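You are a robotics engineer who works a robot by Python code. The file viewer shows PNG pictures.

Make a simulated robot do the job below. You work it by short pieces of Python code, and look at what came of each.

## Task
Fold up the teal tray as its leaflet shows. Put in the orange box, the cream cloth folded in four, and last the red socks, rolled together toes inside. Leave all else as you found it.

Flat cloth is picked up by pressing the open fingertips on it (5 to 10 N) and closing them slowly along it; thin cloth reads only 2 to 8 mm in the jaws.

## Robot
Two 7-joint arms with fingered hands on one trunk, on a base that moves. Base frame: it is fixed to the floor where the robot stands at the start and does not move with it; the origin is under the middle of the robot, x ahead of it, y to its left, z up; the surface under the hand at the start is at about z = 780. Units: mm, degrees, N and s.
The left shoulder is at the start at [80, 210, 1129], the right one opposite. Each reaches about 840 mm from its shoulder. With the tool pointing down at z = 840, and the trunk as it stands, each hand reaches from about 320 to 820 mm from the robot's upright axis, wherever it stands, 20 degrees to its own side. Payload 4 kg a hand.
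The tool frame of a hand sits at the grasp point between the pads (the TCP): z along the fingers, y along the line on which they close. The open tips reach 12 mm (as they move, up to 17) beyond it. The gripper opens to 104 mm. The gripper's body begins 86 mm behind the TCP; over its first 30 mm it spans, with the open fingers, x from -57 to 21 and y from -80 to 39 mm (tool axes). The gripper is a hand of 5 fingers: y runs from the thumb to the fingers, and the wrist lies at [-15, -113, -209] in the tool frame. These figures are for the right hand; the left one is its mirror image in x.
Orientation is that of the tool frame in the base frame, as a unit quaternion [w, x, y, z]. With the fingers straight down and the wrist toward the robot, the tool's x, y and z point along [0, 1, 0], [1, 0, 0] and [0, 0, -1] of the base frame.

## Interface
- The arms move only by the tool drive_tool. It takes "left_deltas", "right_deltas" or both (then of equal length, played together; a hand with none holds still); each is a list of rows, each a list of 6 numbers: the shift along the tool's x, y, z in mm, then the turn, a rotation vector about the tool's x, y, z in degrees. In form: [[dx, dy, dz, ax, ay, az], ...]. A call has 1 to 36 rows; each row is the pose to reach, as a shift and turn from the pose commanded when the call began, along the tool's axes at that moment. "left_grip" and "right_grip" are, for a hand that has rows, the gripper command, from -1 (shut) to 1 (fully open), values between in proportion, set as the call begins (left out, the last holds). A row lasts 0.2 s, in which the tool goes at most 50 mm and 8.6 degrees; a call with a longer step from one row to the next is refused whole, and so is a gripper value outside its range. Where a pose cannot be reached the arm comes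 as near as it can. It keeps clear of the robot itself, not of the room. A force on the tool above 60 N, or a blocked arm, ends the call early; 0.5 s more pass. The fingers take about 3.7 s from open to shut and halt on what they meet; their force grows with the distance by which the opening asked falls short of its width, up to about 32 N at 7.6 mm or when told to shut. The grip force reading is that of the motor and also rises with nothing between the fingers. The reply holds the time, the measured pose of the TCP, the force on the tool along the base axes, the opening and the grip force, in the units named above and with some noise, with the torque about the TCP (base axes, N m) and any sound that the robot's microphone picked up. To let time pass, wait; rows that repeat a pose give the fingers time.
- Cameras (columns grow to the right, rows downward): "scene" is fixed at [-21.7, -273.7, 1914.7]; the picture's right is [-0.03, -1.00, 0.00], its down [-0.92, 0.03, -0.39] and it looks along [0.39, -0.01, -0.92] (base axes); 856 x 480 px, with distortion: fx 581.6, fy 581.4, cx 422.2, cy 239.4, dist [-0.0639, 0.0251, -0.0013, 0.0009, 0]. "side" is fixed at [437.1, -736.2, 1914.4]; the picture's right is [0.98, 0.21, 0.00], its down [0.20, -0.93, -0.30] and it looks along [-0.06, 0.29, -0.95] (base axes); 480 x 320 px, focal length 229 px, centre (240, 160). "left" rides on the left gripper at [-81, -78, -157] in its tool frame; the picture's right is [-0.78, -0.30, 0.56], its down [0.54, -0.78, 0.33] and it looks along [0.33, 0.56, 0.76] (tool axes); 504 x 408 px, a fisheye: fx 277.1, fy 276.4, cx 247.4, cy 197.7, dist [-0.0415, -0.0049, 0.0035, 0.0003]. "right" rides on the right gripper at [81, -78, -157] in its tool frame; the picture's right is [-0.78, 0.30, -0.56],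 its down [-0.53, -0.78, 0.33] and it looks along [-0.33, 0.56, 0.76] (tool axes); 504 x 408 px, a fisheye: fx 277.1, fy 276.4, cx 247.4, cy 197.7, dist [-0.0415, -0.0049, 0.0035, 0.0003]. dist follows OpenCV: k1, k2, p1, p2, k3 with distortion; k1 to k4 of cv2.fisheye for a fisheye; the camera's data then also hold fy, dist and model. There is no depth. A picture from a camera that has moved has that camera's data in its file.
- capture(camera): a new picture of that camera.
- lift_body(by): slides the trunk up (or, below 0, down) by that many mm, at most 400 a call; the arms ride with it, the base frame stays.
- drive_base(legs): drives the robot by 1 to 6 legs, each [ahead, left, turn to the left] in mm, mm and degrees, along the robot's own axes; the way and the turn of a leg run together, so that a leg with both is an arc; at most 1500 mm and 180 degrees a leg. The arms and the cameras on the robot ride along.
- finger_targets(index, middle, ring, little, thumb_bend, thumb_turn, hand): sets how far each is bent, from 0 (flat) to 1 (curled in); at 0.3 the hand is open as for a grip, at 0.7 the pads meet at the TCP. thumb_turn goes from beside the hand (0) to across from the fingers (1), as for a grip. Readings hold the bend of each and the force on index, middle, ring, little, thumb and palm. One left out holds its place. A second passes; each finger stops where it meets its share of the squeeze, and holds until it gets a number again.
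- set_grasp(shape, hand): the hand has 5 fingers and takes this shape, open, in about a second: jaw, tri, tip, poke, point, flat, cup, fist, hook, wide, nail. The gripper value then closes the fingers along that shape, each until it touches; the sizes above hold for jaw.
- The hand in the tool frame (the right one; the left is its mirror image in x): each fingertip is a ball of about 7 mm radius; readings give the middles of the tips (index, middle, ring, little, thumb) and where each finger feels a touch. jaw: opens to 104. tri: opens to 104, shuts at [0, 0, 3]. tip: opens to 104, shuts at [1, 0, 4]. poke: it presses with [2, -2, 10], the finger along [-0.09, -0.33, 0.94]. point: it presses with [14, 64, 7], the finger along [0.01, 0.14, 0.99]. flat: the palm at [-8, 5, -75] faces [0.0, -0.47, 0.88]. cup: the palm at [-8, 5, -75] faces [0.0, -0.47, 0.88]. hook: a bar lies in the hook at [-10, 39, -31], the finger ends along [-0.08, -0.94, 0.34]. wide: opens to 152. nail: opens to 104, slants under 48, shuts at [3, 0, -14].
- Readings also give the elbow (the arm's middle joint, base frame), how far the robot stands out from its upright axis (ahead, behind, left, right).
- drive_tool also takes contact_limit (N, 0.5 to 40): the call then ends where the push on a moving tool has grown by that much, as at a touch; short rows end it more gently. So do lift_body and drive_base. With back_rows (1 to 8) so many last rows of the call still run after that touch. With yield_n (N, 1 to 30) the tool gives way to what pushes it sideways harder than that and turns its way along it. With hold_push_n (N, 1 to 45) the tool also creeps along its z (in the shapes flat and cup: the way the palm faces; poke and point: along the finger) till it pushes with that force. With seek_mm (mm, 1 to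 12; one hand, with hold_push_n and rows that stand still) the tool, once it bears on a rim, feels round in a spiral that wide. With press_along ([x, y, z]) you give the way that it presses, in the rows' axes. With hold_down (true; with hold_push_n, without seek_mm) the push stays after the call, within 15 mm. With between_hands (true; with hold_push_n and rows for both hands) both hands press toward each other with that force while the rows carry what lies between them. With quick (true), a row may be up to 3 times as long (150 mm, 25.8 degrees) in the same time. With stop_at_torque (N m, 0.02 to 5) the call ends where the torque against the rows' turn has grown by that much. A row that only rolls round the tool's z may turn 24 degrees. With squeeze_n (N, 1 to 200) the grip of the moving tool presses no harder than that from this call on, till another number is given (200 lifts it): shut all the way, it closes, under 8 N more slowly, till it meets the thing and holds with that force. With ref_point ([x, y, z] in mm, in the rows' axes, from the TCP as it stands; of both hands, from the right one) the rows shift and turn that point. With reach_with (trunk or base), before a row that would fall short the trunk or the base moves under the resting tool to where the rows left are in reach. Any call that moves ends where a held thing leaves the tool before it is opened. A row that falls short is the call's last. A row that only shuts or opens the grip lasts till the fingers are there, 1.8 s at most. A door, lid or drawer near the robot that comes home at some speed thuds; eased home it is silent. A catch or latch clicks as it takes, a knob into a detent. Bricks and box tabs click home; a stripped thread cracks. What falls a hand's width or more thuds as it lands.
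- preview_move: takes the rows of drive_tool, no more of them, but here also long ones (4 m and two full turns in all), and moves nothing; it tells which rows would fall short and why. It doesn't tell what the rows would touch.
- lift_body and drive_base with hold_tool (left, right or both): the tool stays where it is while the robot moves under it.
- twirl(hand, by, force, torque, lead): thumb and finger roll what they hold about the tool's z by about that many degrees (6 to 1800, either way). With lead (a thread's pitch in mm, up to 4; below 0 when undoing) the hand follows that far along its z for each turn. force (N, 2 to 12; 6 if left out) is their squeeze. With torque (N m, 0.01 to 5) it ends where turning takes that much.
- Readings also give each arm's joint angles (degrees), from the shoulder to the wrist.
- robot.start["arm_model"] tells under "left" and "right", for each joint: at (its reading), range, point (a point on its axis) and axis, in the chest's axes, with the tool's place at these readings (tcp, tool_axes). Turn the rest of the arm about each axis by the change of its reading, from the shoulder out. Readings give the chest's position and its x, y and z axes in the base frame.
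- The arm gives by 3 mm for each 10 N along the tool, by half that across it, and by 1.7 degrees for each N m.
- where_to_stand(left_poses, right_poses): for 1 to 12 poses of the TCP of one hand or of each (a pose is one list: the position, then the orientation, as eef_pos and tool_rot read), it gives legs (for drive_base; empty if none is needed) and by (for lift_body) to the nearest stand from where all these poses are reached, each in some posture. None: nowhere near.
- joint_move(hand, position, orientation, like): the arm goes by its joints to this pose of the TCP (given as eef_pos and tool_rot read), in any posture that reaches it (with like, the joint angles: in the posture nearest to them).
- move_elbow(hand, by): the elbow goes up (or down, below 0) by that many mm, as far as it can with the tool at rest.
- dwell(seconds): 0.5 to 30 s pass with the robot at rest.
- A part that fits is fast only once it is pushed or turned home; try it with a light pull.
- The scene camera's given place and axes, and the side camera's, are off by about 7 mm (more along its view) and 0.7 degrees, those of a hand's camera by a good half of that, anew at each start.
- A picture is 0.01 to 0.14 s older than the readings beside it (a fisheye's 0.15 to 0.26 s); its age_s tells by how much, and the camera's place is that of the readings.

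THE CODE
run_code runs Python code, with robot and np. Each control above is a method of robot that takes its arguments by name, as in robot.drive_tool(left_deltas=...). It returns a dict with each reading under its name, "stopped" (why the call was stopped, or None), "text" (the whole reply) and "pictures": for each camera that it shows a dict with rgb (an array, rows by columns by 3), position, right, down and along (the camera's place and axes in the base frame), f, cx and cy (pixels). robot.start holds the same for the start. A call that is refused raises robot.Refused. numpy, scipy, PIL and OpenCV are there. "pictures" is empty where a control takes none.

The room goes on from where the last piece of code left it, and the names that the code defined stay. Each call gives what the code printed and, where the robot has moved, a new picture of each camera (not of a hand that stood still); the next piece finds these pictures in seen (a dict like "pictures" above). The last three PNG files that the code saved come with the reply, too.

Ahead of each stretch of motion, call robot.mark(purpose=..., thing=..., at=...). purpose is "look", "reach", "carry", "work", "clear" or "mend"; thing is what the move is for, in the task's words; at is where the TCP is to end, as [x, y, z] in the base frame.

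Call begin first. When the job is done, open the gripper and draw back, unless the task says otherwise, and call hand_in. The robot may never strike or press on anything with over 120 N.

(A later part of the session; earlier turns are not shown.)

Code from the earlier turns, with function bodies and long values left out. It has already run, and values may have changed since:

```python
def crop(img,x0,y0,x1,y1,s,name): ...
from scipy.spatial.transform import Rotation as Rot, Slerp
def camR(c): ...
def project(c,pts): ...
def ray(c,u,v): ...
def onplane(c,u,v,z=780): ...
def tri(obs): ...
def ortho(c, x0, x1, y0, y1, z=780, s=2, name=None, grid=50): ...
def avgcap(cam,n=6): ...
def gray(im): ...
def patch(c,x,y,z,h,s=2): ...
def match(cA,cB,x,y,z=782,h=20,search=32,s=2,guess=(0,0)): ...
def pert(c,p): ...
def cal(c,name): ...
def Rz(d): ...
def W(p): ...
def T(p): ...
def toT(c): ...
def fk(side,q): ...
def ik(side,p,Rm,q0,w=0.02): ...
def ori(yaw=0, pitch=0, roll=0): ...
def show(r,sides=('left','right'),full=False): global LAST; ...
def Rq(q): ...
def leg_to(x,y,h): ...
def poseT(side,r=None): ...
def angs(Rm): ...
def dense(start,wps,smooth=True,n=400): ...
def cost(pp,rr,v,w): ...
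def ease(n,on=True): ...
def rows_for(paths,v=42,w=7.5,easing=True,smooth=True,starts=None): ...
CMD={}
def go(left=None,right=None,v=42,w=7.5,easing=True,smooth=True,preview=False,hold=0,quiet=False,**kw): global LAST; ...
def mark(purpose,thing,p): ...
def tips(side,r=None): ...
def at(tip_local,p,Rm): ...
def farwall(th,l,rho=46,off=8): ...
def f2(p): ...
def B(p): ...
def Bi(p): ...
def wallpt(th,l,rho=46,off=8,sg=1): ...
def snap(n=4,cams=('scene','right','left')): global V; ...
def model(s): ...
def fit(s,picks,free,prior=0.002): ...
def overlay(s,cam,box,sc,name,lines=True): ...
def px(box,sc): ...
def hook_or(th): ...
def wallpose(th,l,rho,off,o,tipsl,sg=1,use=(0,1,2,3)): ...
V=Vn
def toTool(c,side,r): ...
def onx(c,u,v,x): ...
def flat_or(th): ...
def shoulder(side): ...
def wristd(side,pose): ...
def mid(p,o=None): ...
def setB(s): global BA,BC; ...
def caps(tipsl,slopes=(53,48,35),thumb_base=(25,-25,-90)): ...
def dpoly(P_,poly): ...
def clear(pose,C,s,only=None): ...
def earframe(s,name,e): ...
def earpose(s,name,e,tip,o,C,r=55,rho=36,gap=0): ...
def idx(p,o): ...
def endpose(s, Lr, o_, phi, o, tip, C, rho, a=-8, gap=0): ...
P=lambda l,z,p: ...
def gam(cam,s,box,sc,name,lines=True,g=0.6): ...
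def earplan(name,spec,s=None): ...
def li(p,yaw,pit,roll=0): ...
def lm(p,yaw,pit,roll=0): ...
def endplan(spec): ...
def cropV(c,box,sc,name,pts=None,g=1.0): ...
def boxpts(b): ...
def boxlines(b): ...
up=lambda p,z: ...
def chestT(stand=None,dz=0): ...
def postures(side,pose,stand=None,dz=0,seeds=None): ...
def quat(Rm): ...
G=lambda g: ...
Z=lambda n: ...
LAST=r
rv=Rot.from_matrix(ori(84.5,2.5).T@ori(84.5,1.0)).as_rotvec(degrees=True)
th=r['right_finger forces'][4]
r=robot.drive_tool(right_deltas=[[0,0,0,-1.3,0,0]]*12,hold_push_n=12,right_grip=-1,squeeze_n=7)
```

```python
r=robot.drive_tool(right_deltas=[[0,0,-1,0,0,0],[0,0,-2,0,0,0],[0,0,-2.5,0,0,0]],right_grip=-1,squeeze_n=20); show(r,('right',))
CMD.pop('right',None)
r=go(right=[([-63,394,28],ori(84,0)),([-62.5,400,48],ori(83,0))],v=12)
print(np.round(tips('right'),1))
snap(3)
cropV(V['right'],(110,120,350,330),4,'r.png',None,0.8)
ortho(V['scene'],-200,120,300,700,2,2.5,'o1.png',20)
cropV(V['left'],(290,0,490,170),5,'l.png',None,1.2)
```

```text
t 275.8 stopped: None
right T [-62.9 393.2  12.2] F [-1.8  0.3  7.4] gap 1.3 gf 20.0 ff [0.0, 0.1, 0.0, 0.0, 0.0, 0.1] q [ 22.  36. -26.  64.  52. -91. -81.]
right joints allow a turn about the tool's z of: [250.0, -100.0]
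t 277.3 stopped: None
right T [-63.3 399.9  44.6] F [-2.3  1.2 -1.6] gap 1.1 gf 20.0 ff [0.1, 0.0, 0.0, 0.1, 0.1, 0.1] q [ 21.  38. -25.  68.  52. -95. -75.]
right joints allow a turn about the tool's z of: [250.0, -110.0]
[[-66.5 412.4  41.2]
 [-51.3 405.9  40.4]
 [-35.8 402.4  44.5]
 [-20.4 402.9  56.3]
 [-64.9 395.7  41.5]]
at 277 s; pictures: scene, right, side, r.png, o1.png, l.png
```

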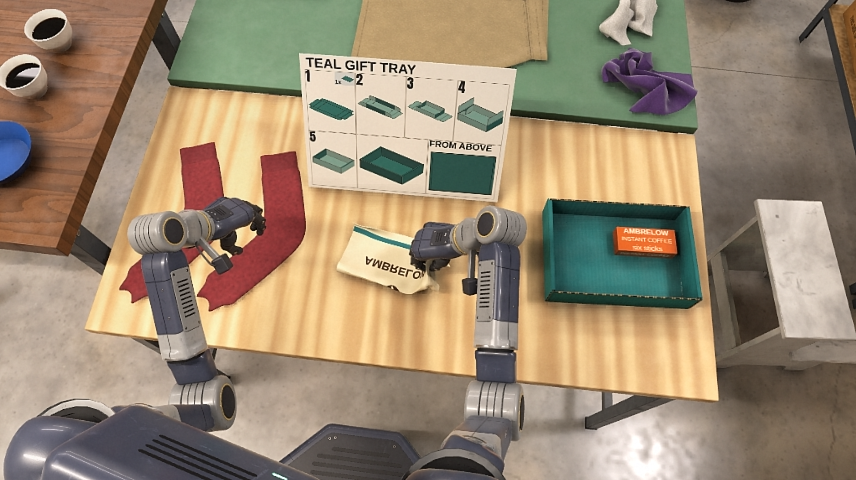

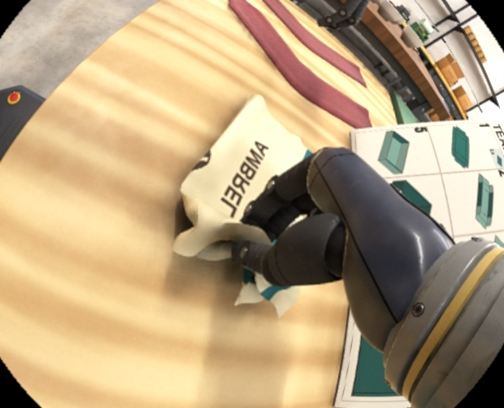

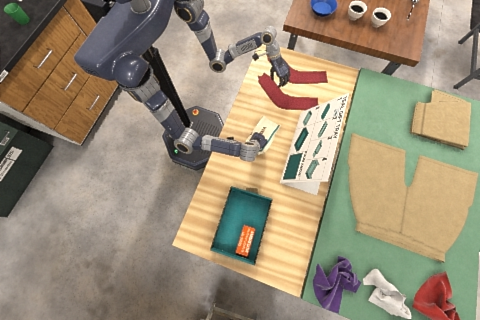

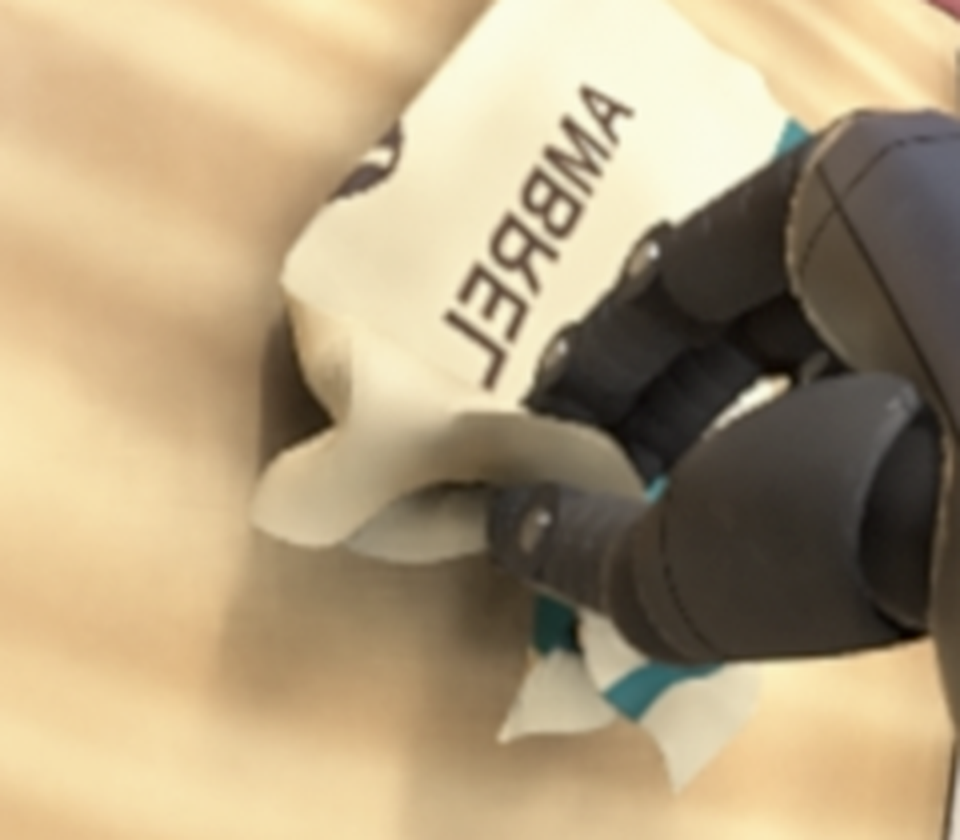

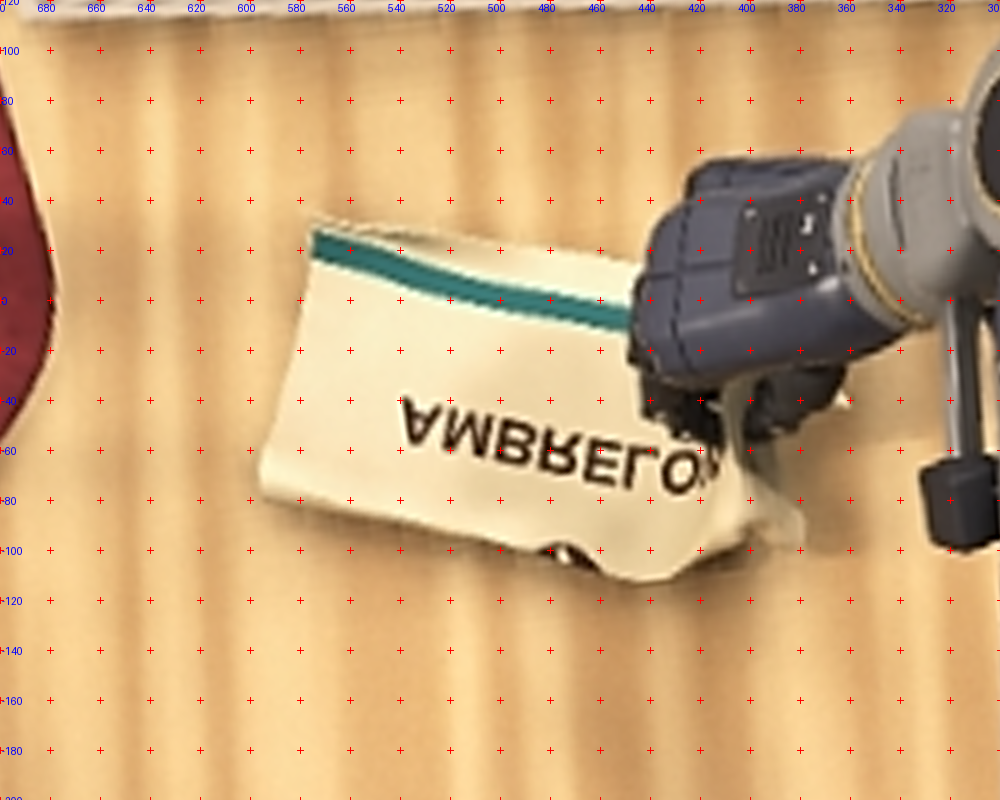

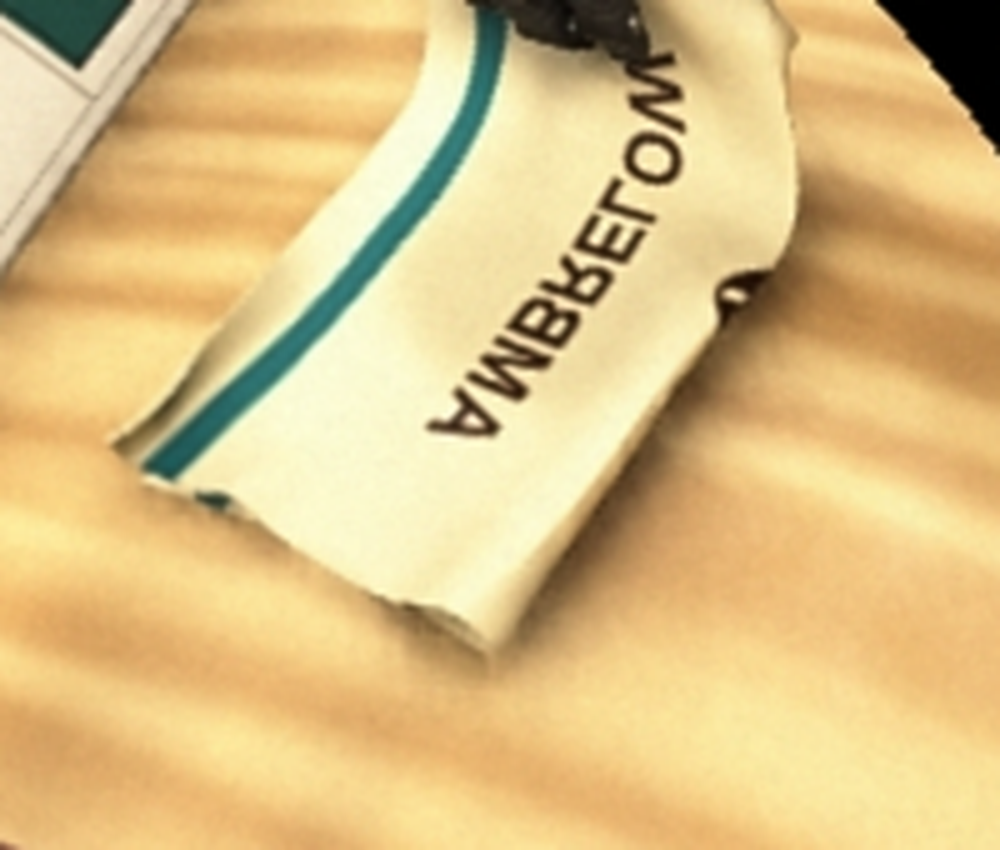

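```python
u=np.array([0.194,0.981,0]); P0=np.array([-63,397,0.])
S=lambda s,z: P0+u*s+[0,0,z]
mark('work','cream cloth',S(139,22))
path=[(S(22,75),ori(81,-4)),(S(55,95),ori(78,-12)),(S(95,84),ori(76,-20))]
go(right=path,preview=True)
r=go(right=path,v=18)
snap(3)
cropV(V['right'],(80,100,360,340),3.5,'r.png',None,0.8)
ortho(V['scene'],-200,120,300,700,2,2.5,'o1.png',20)
cropV(V['left'],(270,0,490,170),4.5,'l.png',None,1.2)
```

```text
5 rows; every row is in reach
right fingertips at the last pose, as now bent (base frame): [[431.0, -210.0, 854.0], [444.0, -219.0, 854.0], [459.0, -226.0, 858.0], [476.0, -226.0, 869.0], [429.0, -225.0, 859.0]]
t 279.5 stopped: None
right T [-45.9 491.   80.4] F [-0.8  1.   1.2] gap 1.1 gf 19.7 ff [0.0, 0.0, 0.0, 0.0, 0.1, 0.1] q [  2.  50. -33.  63.  38. -95. -46.]
right joints allow a turn about the tool's z of: [170.0, -50.0]
at 280 s; pictures: scene, right, side, r.png, o1.png, l.png
```

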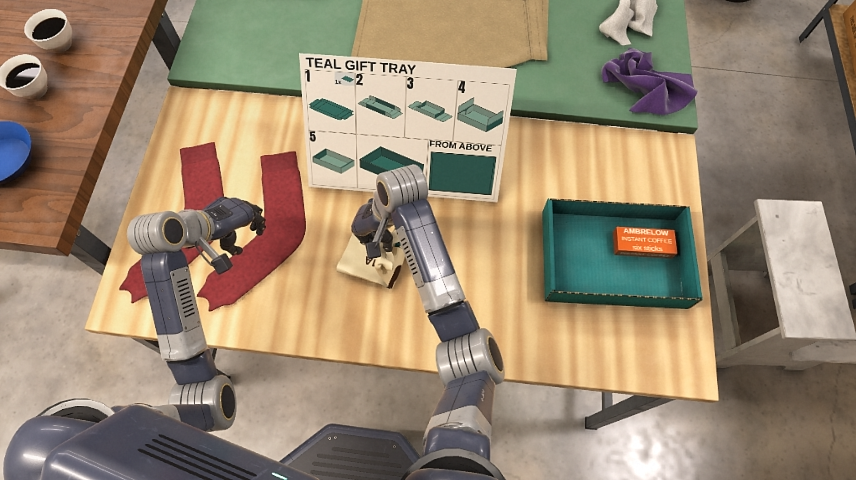

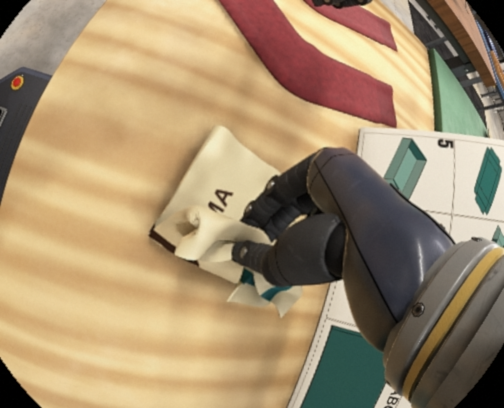

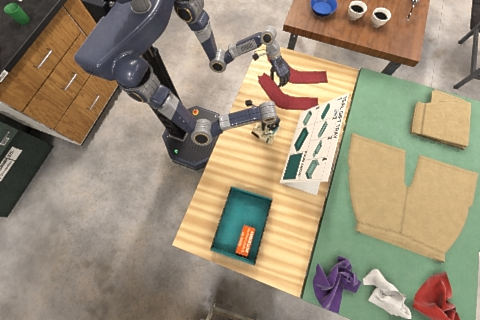

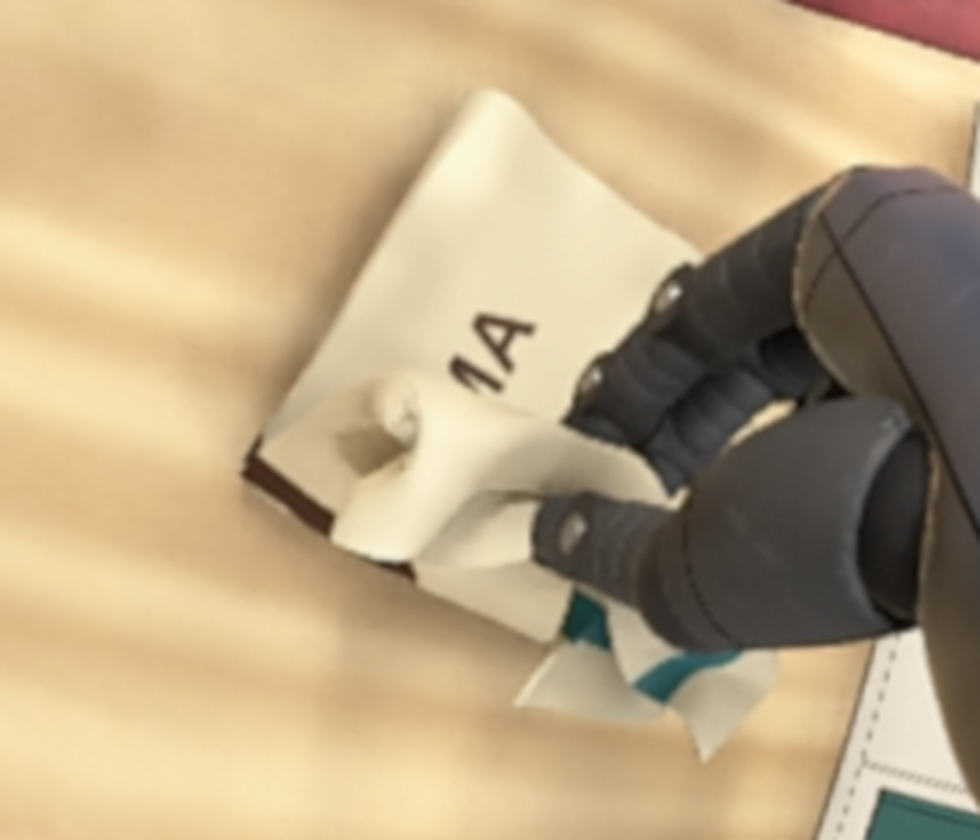

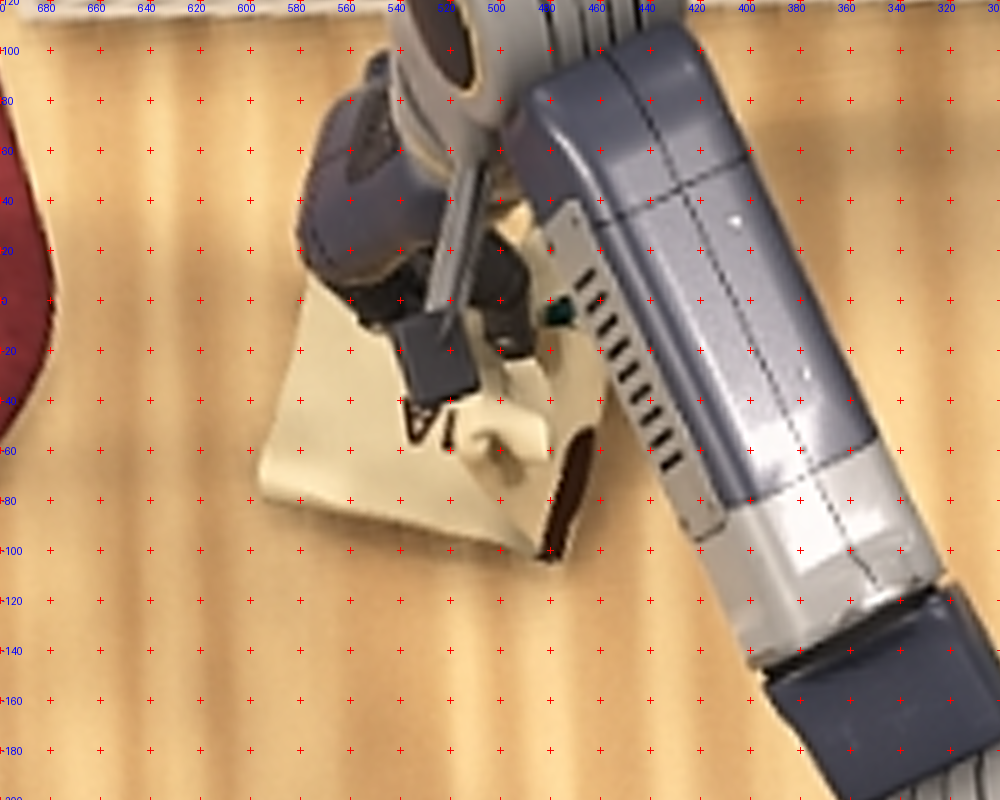

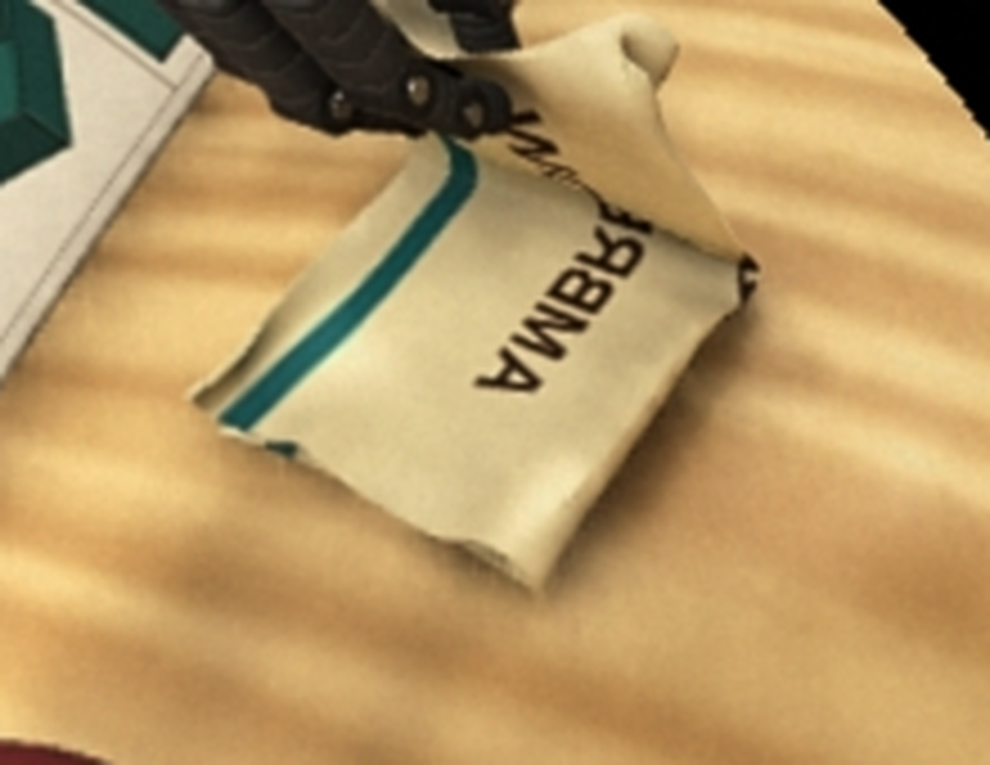

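```python
path=[(S(120,60),ori(75.5,-22)),(S(134,37),ori(75,-22)),(S(138,25),ori(75,-20))]
r=go(right=path,v=16)
print(np.round(tips('right'),1))
snap(3)
cropV(V['right'],(80,120,360,340),3.5,'r.png',None,0.8)
ortho(V['scene'],-200,120,300,700,2,2.5,'o1.png',20)
cropV(V['left'],(270,0,490,170),4.5,'l.png',None,1.2)
```

```text
t 281.7 stopped: None
right T [-38.1 532.6  21.8] F [-0.2  1.7  2. ] gap 1.1 gf 19.5 ff [0.0, 0.0, 0.1, 0.0, 0.0, 0.1] q [ -4.  50. -33.  51.  37. -84. -46.]
right joints allow a turn about the tool's z of: [140.0, -30.0]
[[-40.1 543.7  14.4]
 [-25.9 535.1  15.3]
 [-10.7 531.   19.6]
 [  5.7 533.2  29.9]
 [-40.  529.4  20.1]]
at 282 s; pictures: scene, right, side, r.png, o1.png, l.png
```

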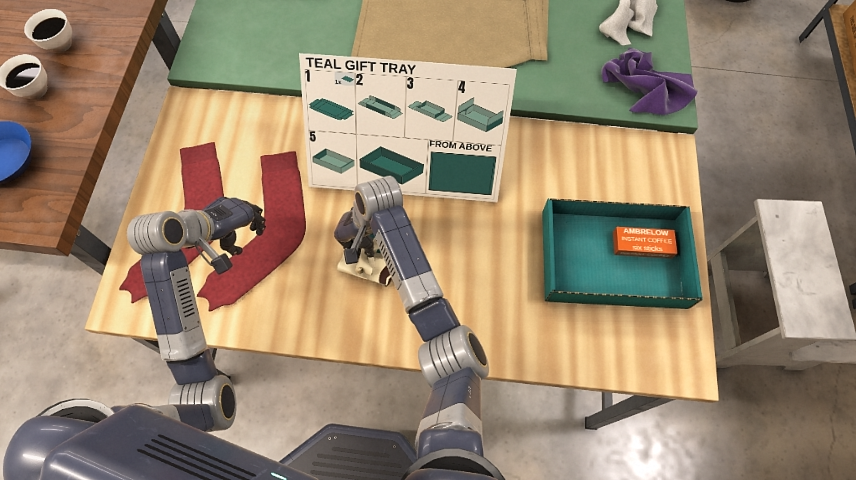

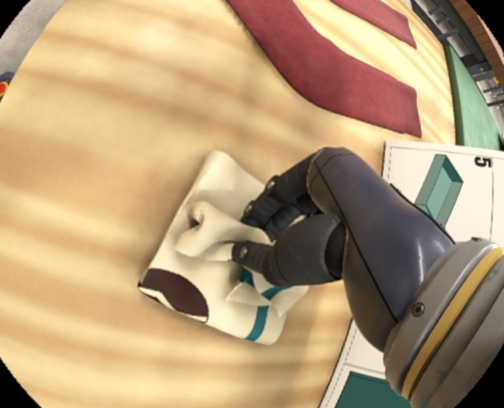

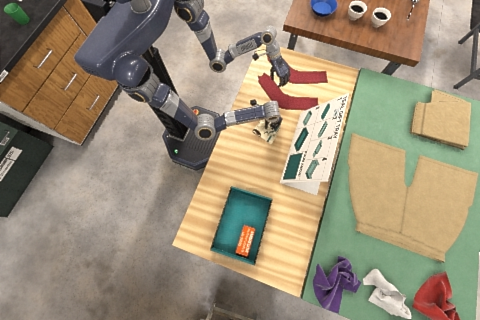

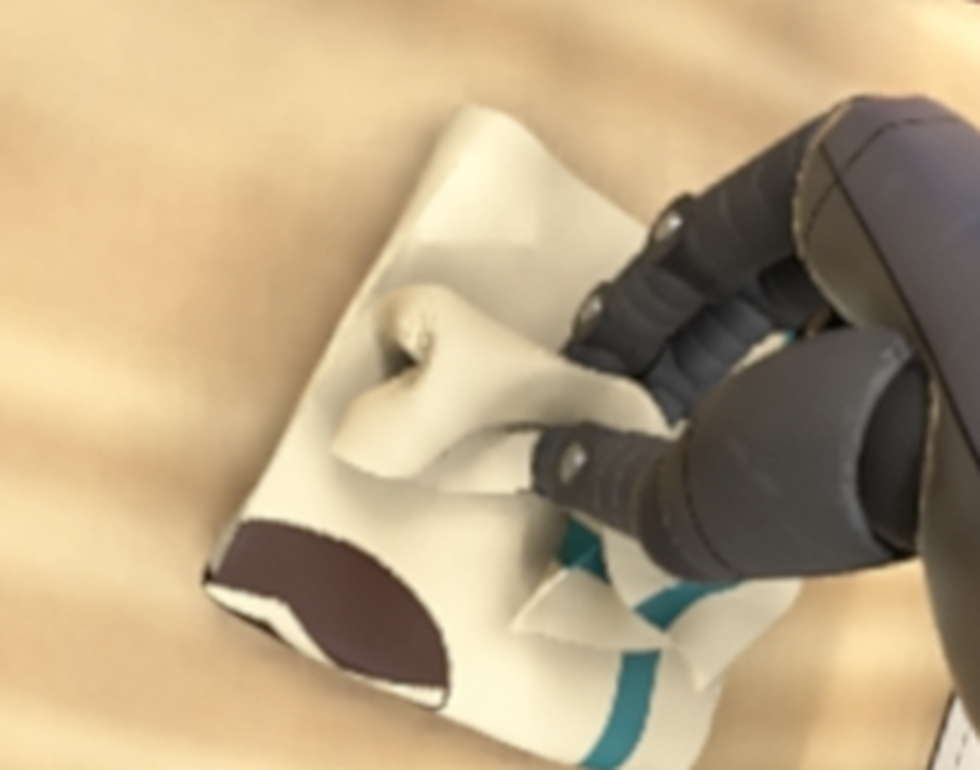

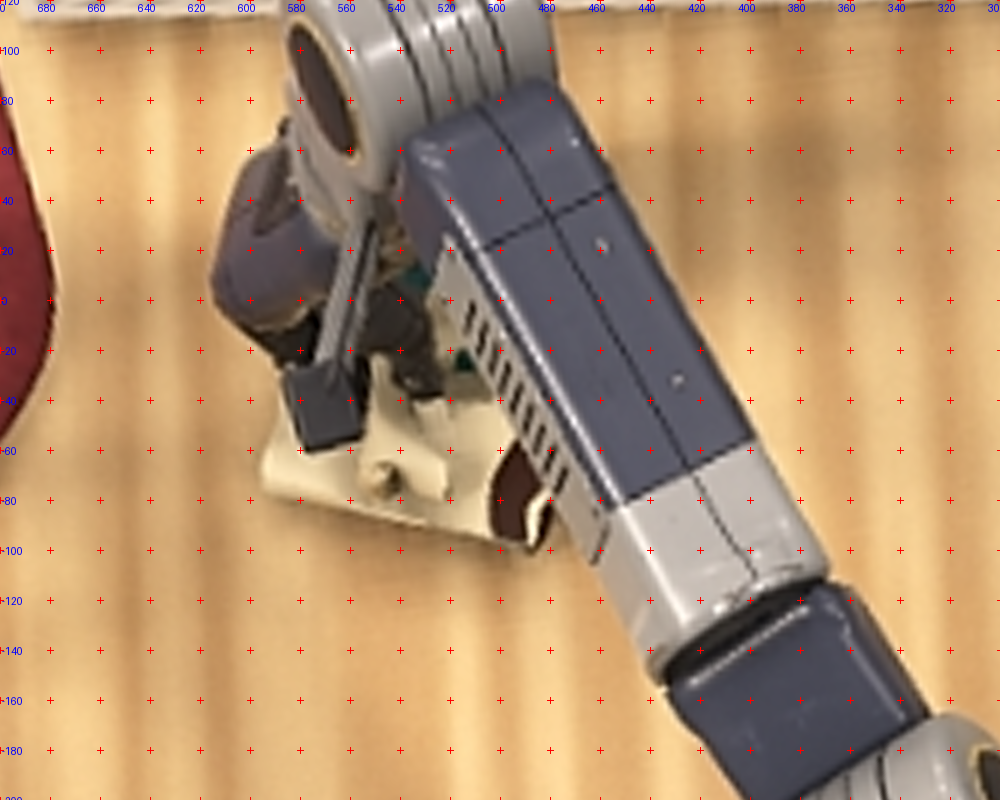

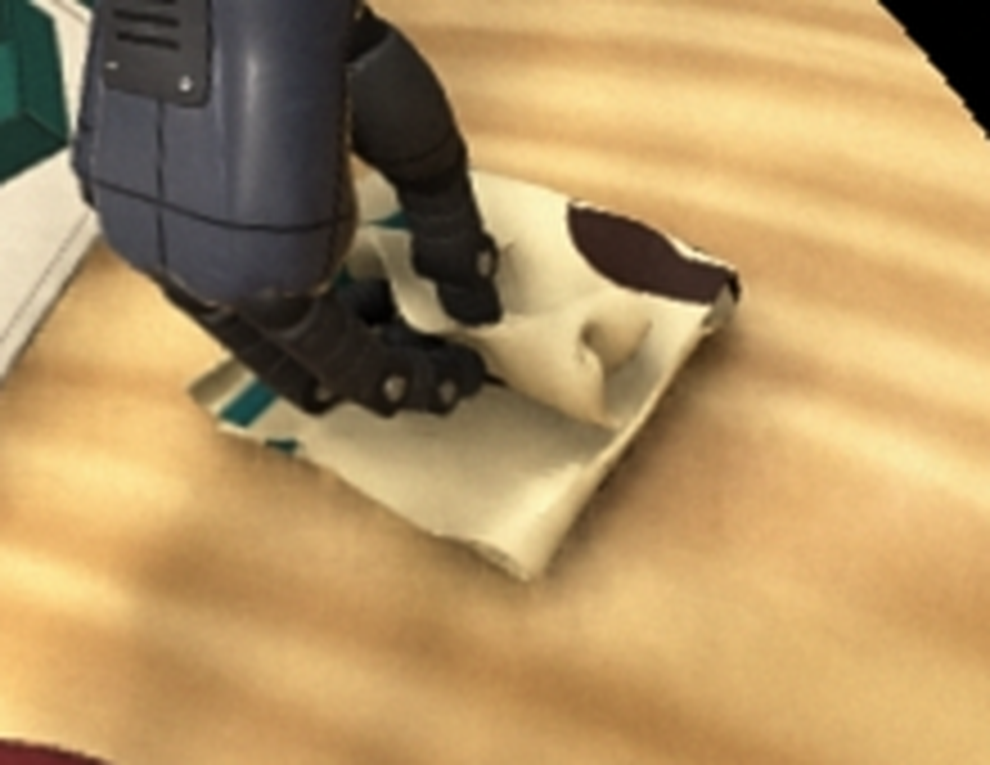

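```python
mark('clear','cream cloth',S(150,60))
r=go(right=[(S(143,26),ori(75,-12)),(S(150,28),ori(75,-4))],v=5,right_grip=G(50),hold=2)
print(np.round(tips('right'),1))
snap(3)
cropV(V['right'],(80,120,360,340),3.5,'r.png',None,0.8)
cropV(V['left'],(270,0,490,170),4.5,'l.png',None,1.2)
```

```text
t 282.9 stopped: None
right T [-35.  543.6  24.2] F [0.1 0.1 1.1] gap 49.9 gf 0.1 ff [0.0, 0.1, 0.0, 0.0, 0.0, 0.0] q [  1.  42. -28.  59.  45. -77. -54.]
right joints allow a turn about the tool's z of: [160.0, -50.0]
[[-32.7 575.8  18.3]
 [-15.9 571.7  17.9]
 [  0.7 567.1  21.7]
 [ 16.1 567.9  33.4]
 [-43.3 511.   24. ]]
at 283 s; pictures: scene, right, side, r.png, l.png
```

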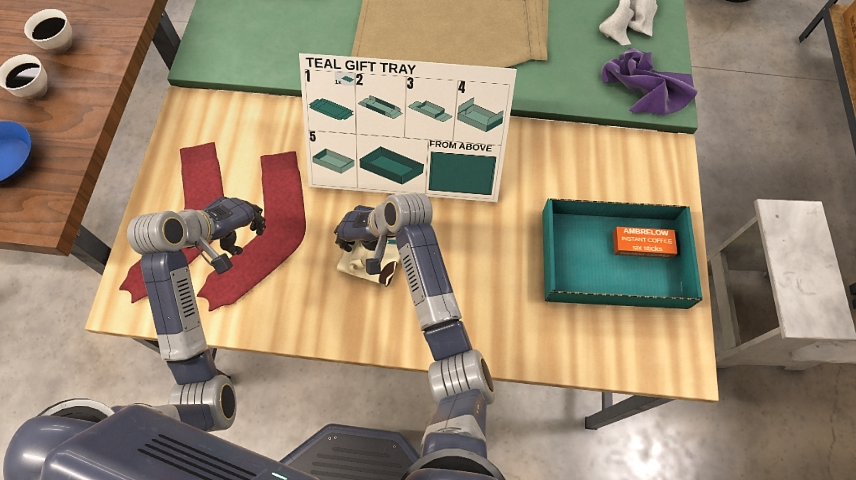

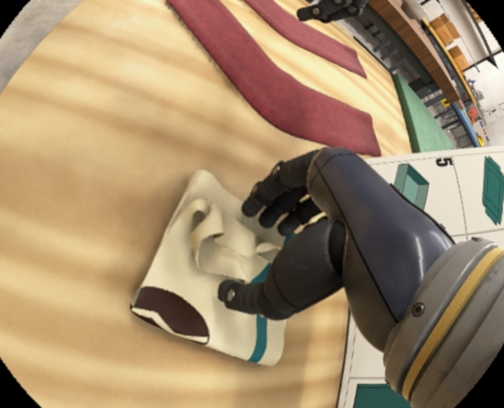

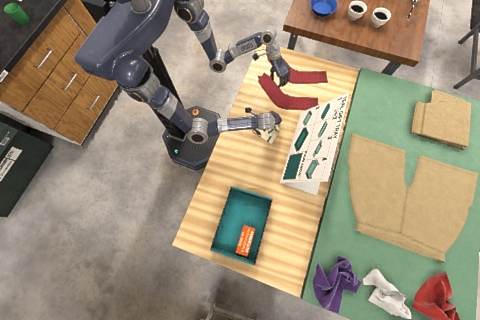

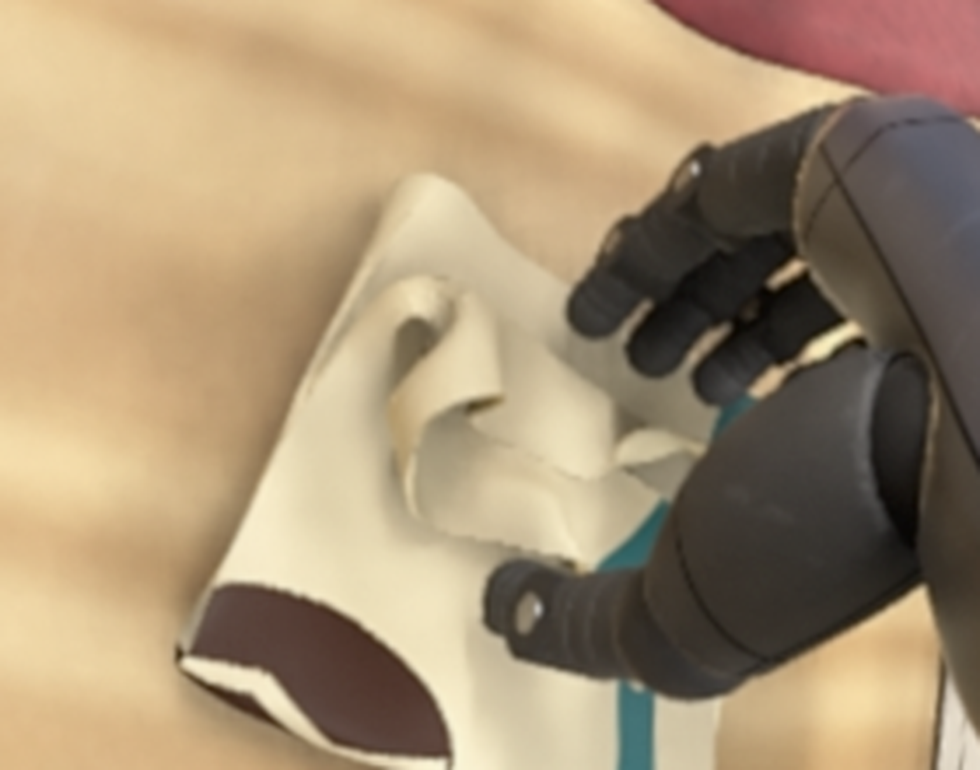

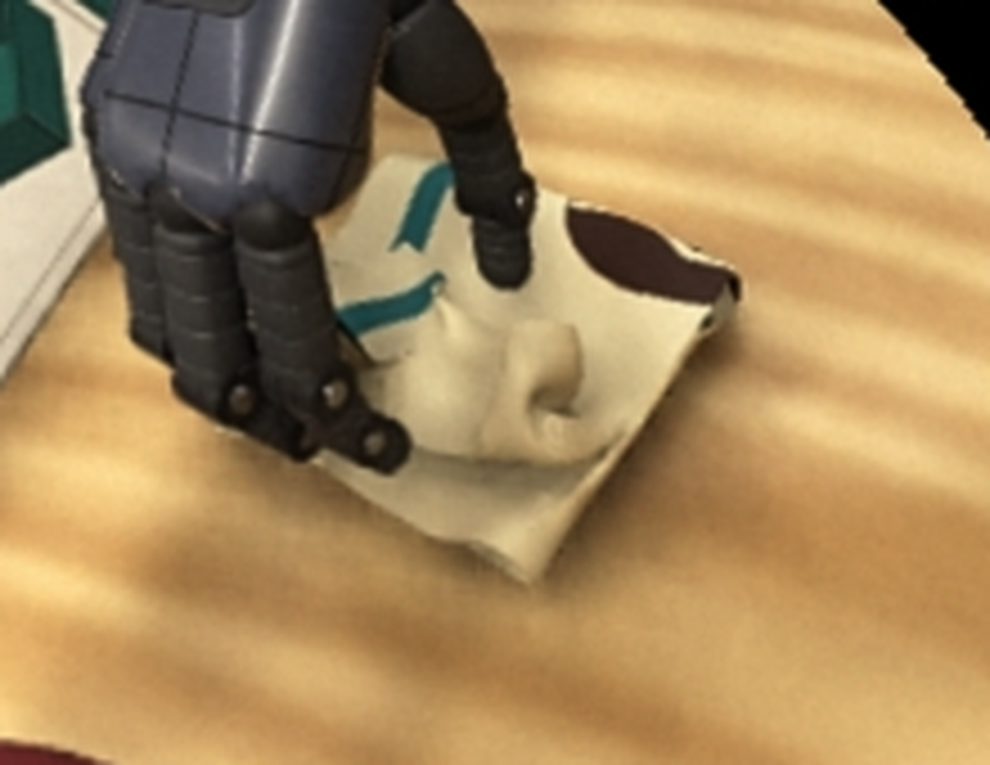

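```python
snap(6)
Rr=lambda x,y:(V['right'],80+x/3.5-.5,120+y/3.5-.5); Ll=lambda x,y:(V['left'],270+x/4.5-.5,y/4.5-.5)
for n,a,b in [('stripe end',(585,570),(437,283)),('tube corner',(395,410),(578,330)),('kink',(430,330),(545,410)),('fold near',(180,660),(738,285)),('left near corner',(420,175),(530,585)),('thumb',(520,600),(505,265)),('logo end',(450,760),(568,208))]:
    print(n,tri([Rr(*a),Ll(*b)]))
cropV(V['right'],(170,180,300,300),8,'r.png',None,1.6)
cropV(V['left'],(335,40,425,130),10,'l.png',None,1.0)
cropV(V['scene'],(320,210,420,300),10,'s.png',None,1.4)
```

```text
stripe end (array([-24.81715317, 519.51440066,  18.60137812]), [1.3912196992173305, 1.391219699217307])
tube corner (array([-76.32780087, 537.86061174,  34.30794515]), [1.6152484716722497, 1.6152484716722237])
kink (array([-70.72517537, 557.15275502,  23.9847693 ]), [0.15300094165048816, 0.15300094165048522])
fold near (array([-102.6203417 ,  486.11337339,   12.87218705]), [0.12243294731569164, 0.12243294731567347])
left near corner (array([-76.8147335 , 595.93732942,   7.03090909]), [2.0716003779879872, 2.071600377988014])
thumb (array([-42.23310746, 510.51139984,  22.79177357]), [0.17736580431674895, 0.17736580431676732])
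logo end (array([-49.2842401 , 476.62251474,  17.56319766]), [0.1273704638562888, 0.1273704638562879])
at 283 s; pictures: r.png, l.png, s.png
```

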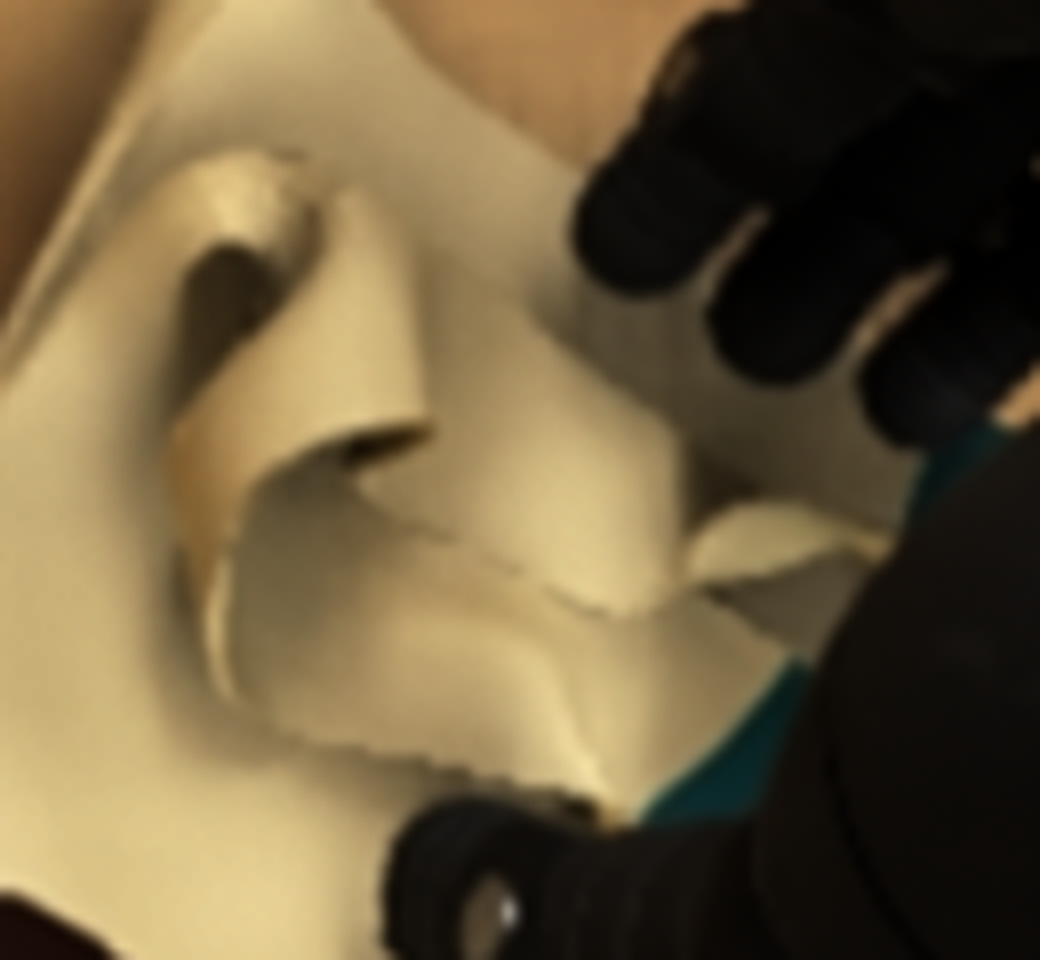

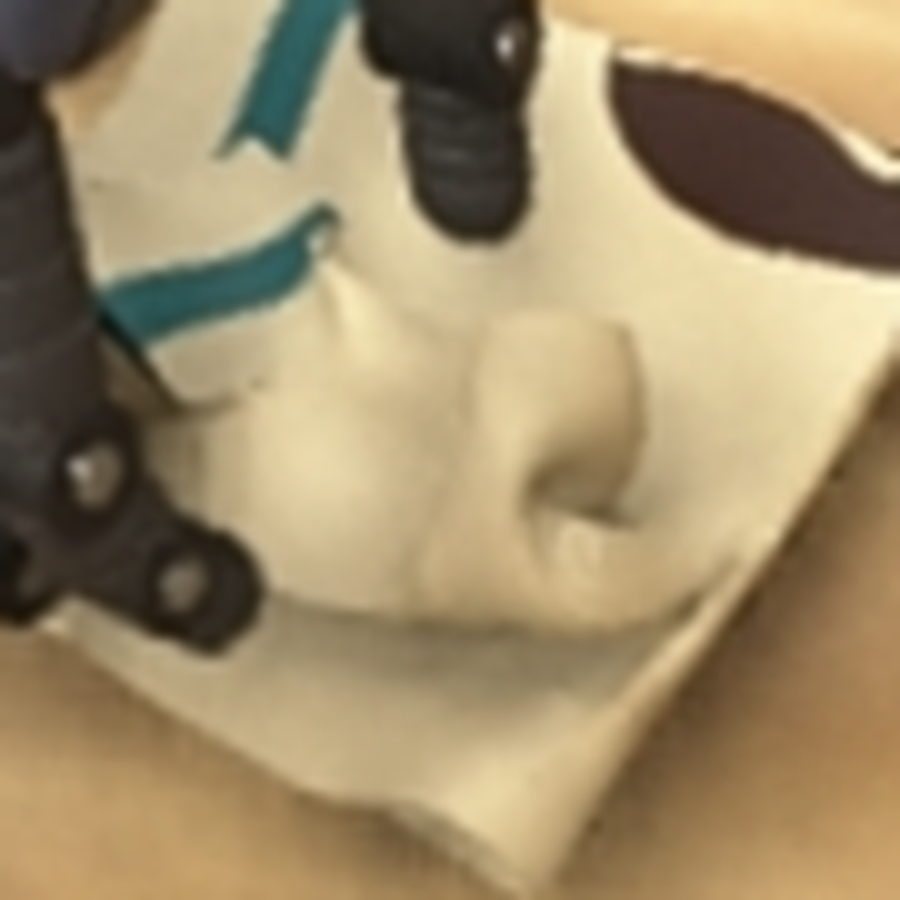

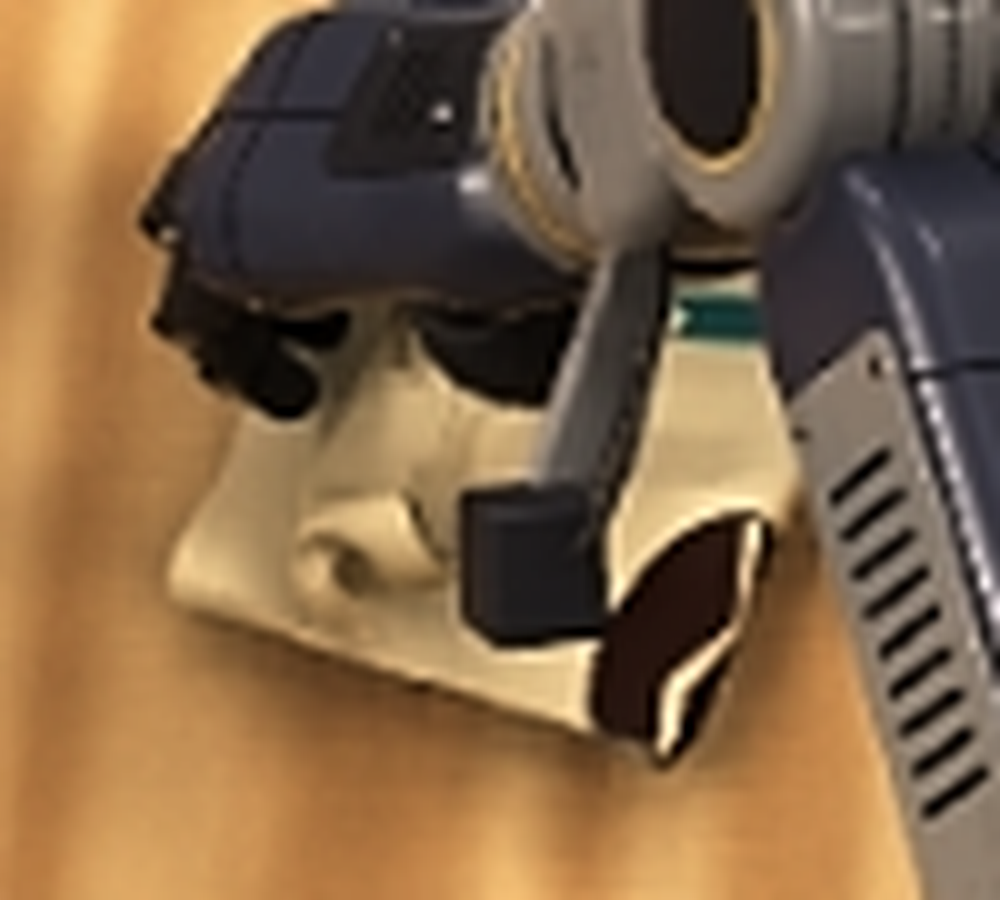

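```python
TH=np.array(LAST['right_fingertips'][4]); print(TH)
o=ori(77,7)
mark('work','cream cloth',[-36,600,22])
path=[at(TH,[-54,512,18],o),at(TH,[-52,530,17.5],o),at(TH,[-47,556,18],o)]
r=go(right=path,v=10)
print(np.round(tips('right'),1))
snap(3)
cropV(V['right'],(80,140,360,380),3.5,'r.png',None,1.0)
cropV(V['left'],(270,0,490,170),4.5,'l.png',None,1.2)
```

```text
[ -0.3 -33.5   2.7]
t 284.8 stopped: None
right T [-42.  587.7  20.6] F [-1.3  0.7  1.4] gap 50.2 gf 0.0 ff [0.1, 0.0, 0.0, 0.1, 0.0, 0.1] q [ -2.  39. -25.  59.  52. -70. -60.]
right joints allow a turn about the tool's z of: [170.0, -50.0]
[[-40.7 620.6  20.6]
 [-23.8 617.1  20.4]
 [ -7.2 612.4  24. ]
 [  7.7 611.6  36.4]
 [-49.  555.5  14.2]]
at 285 s; pictures: scene, right, side, r.png, l.png
```

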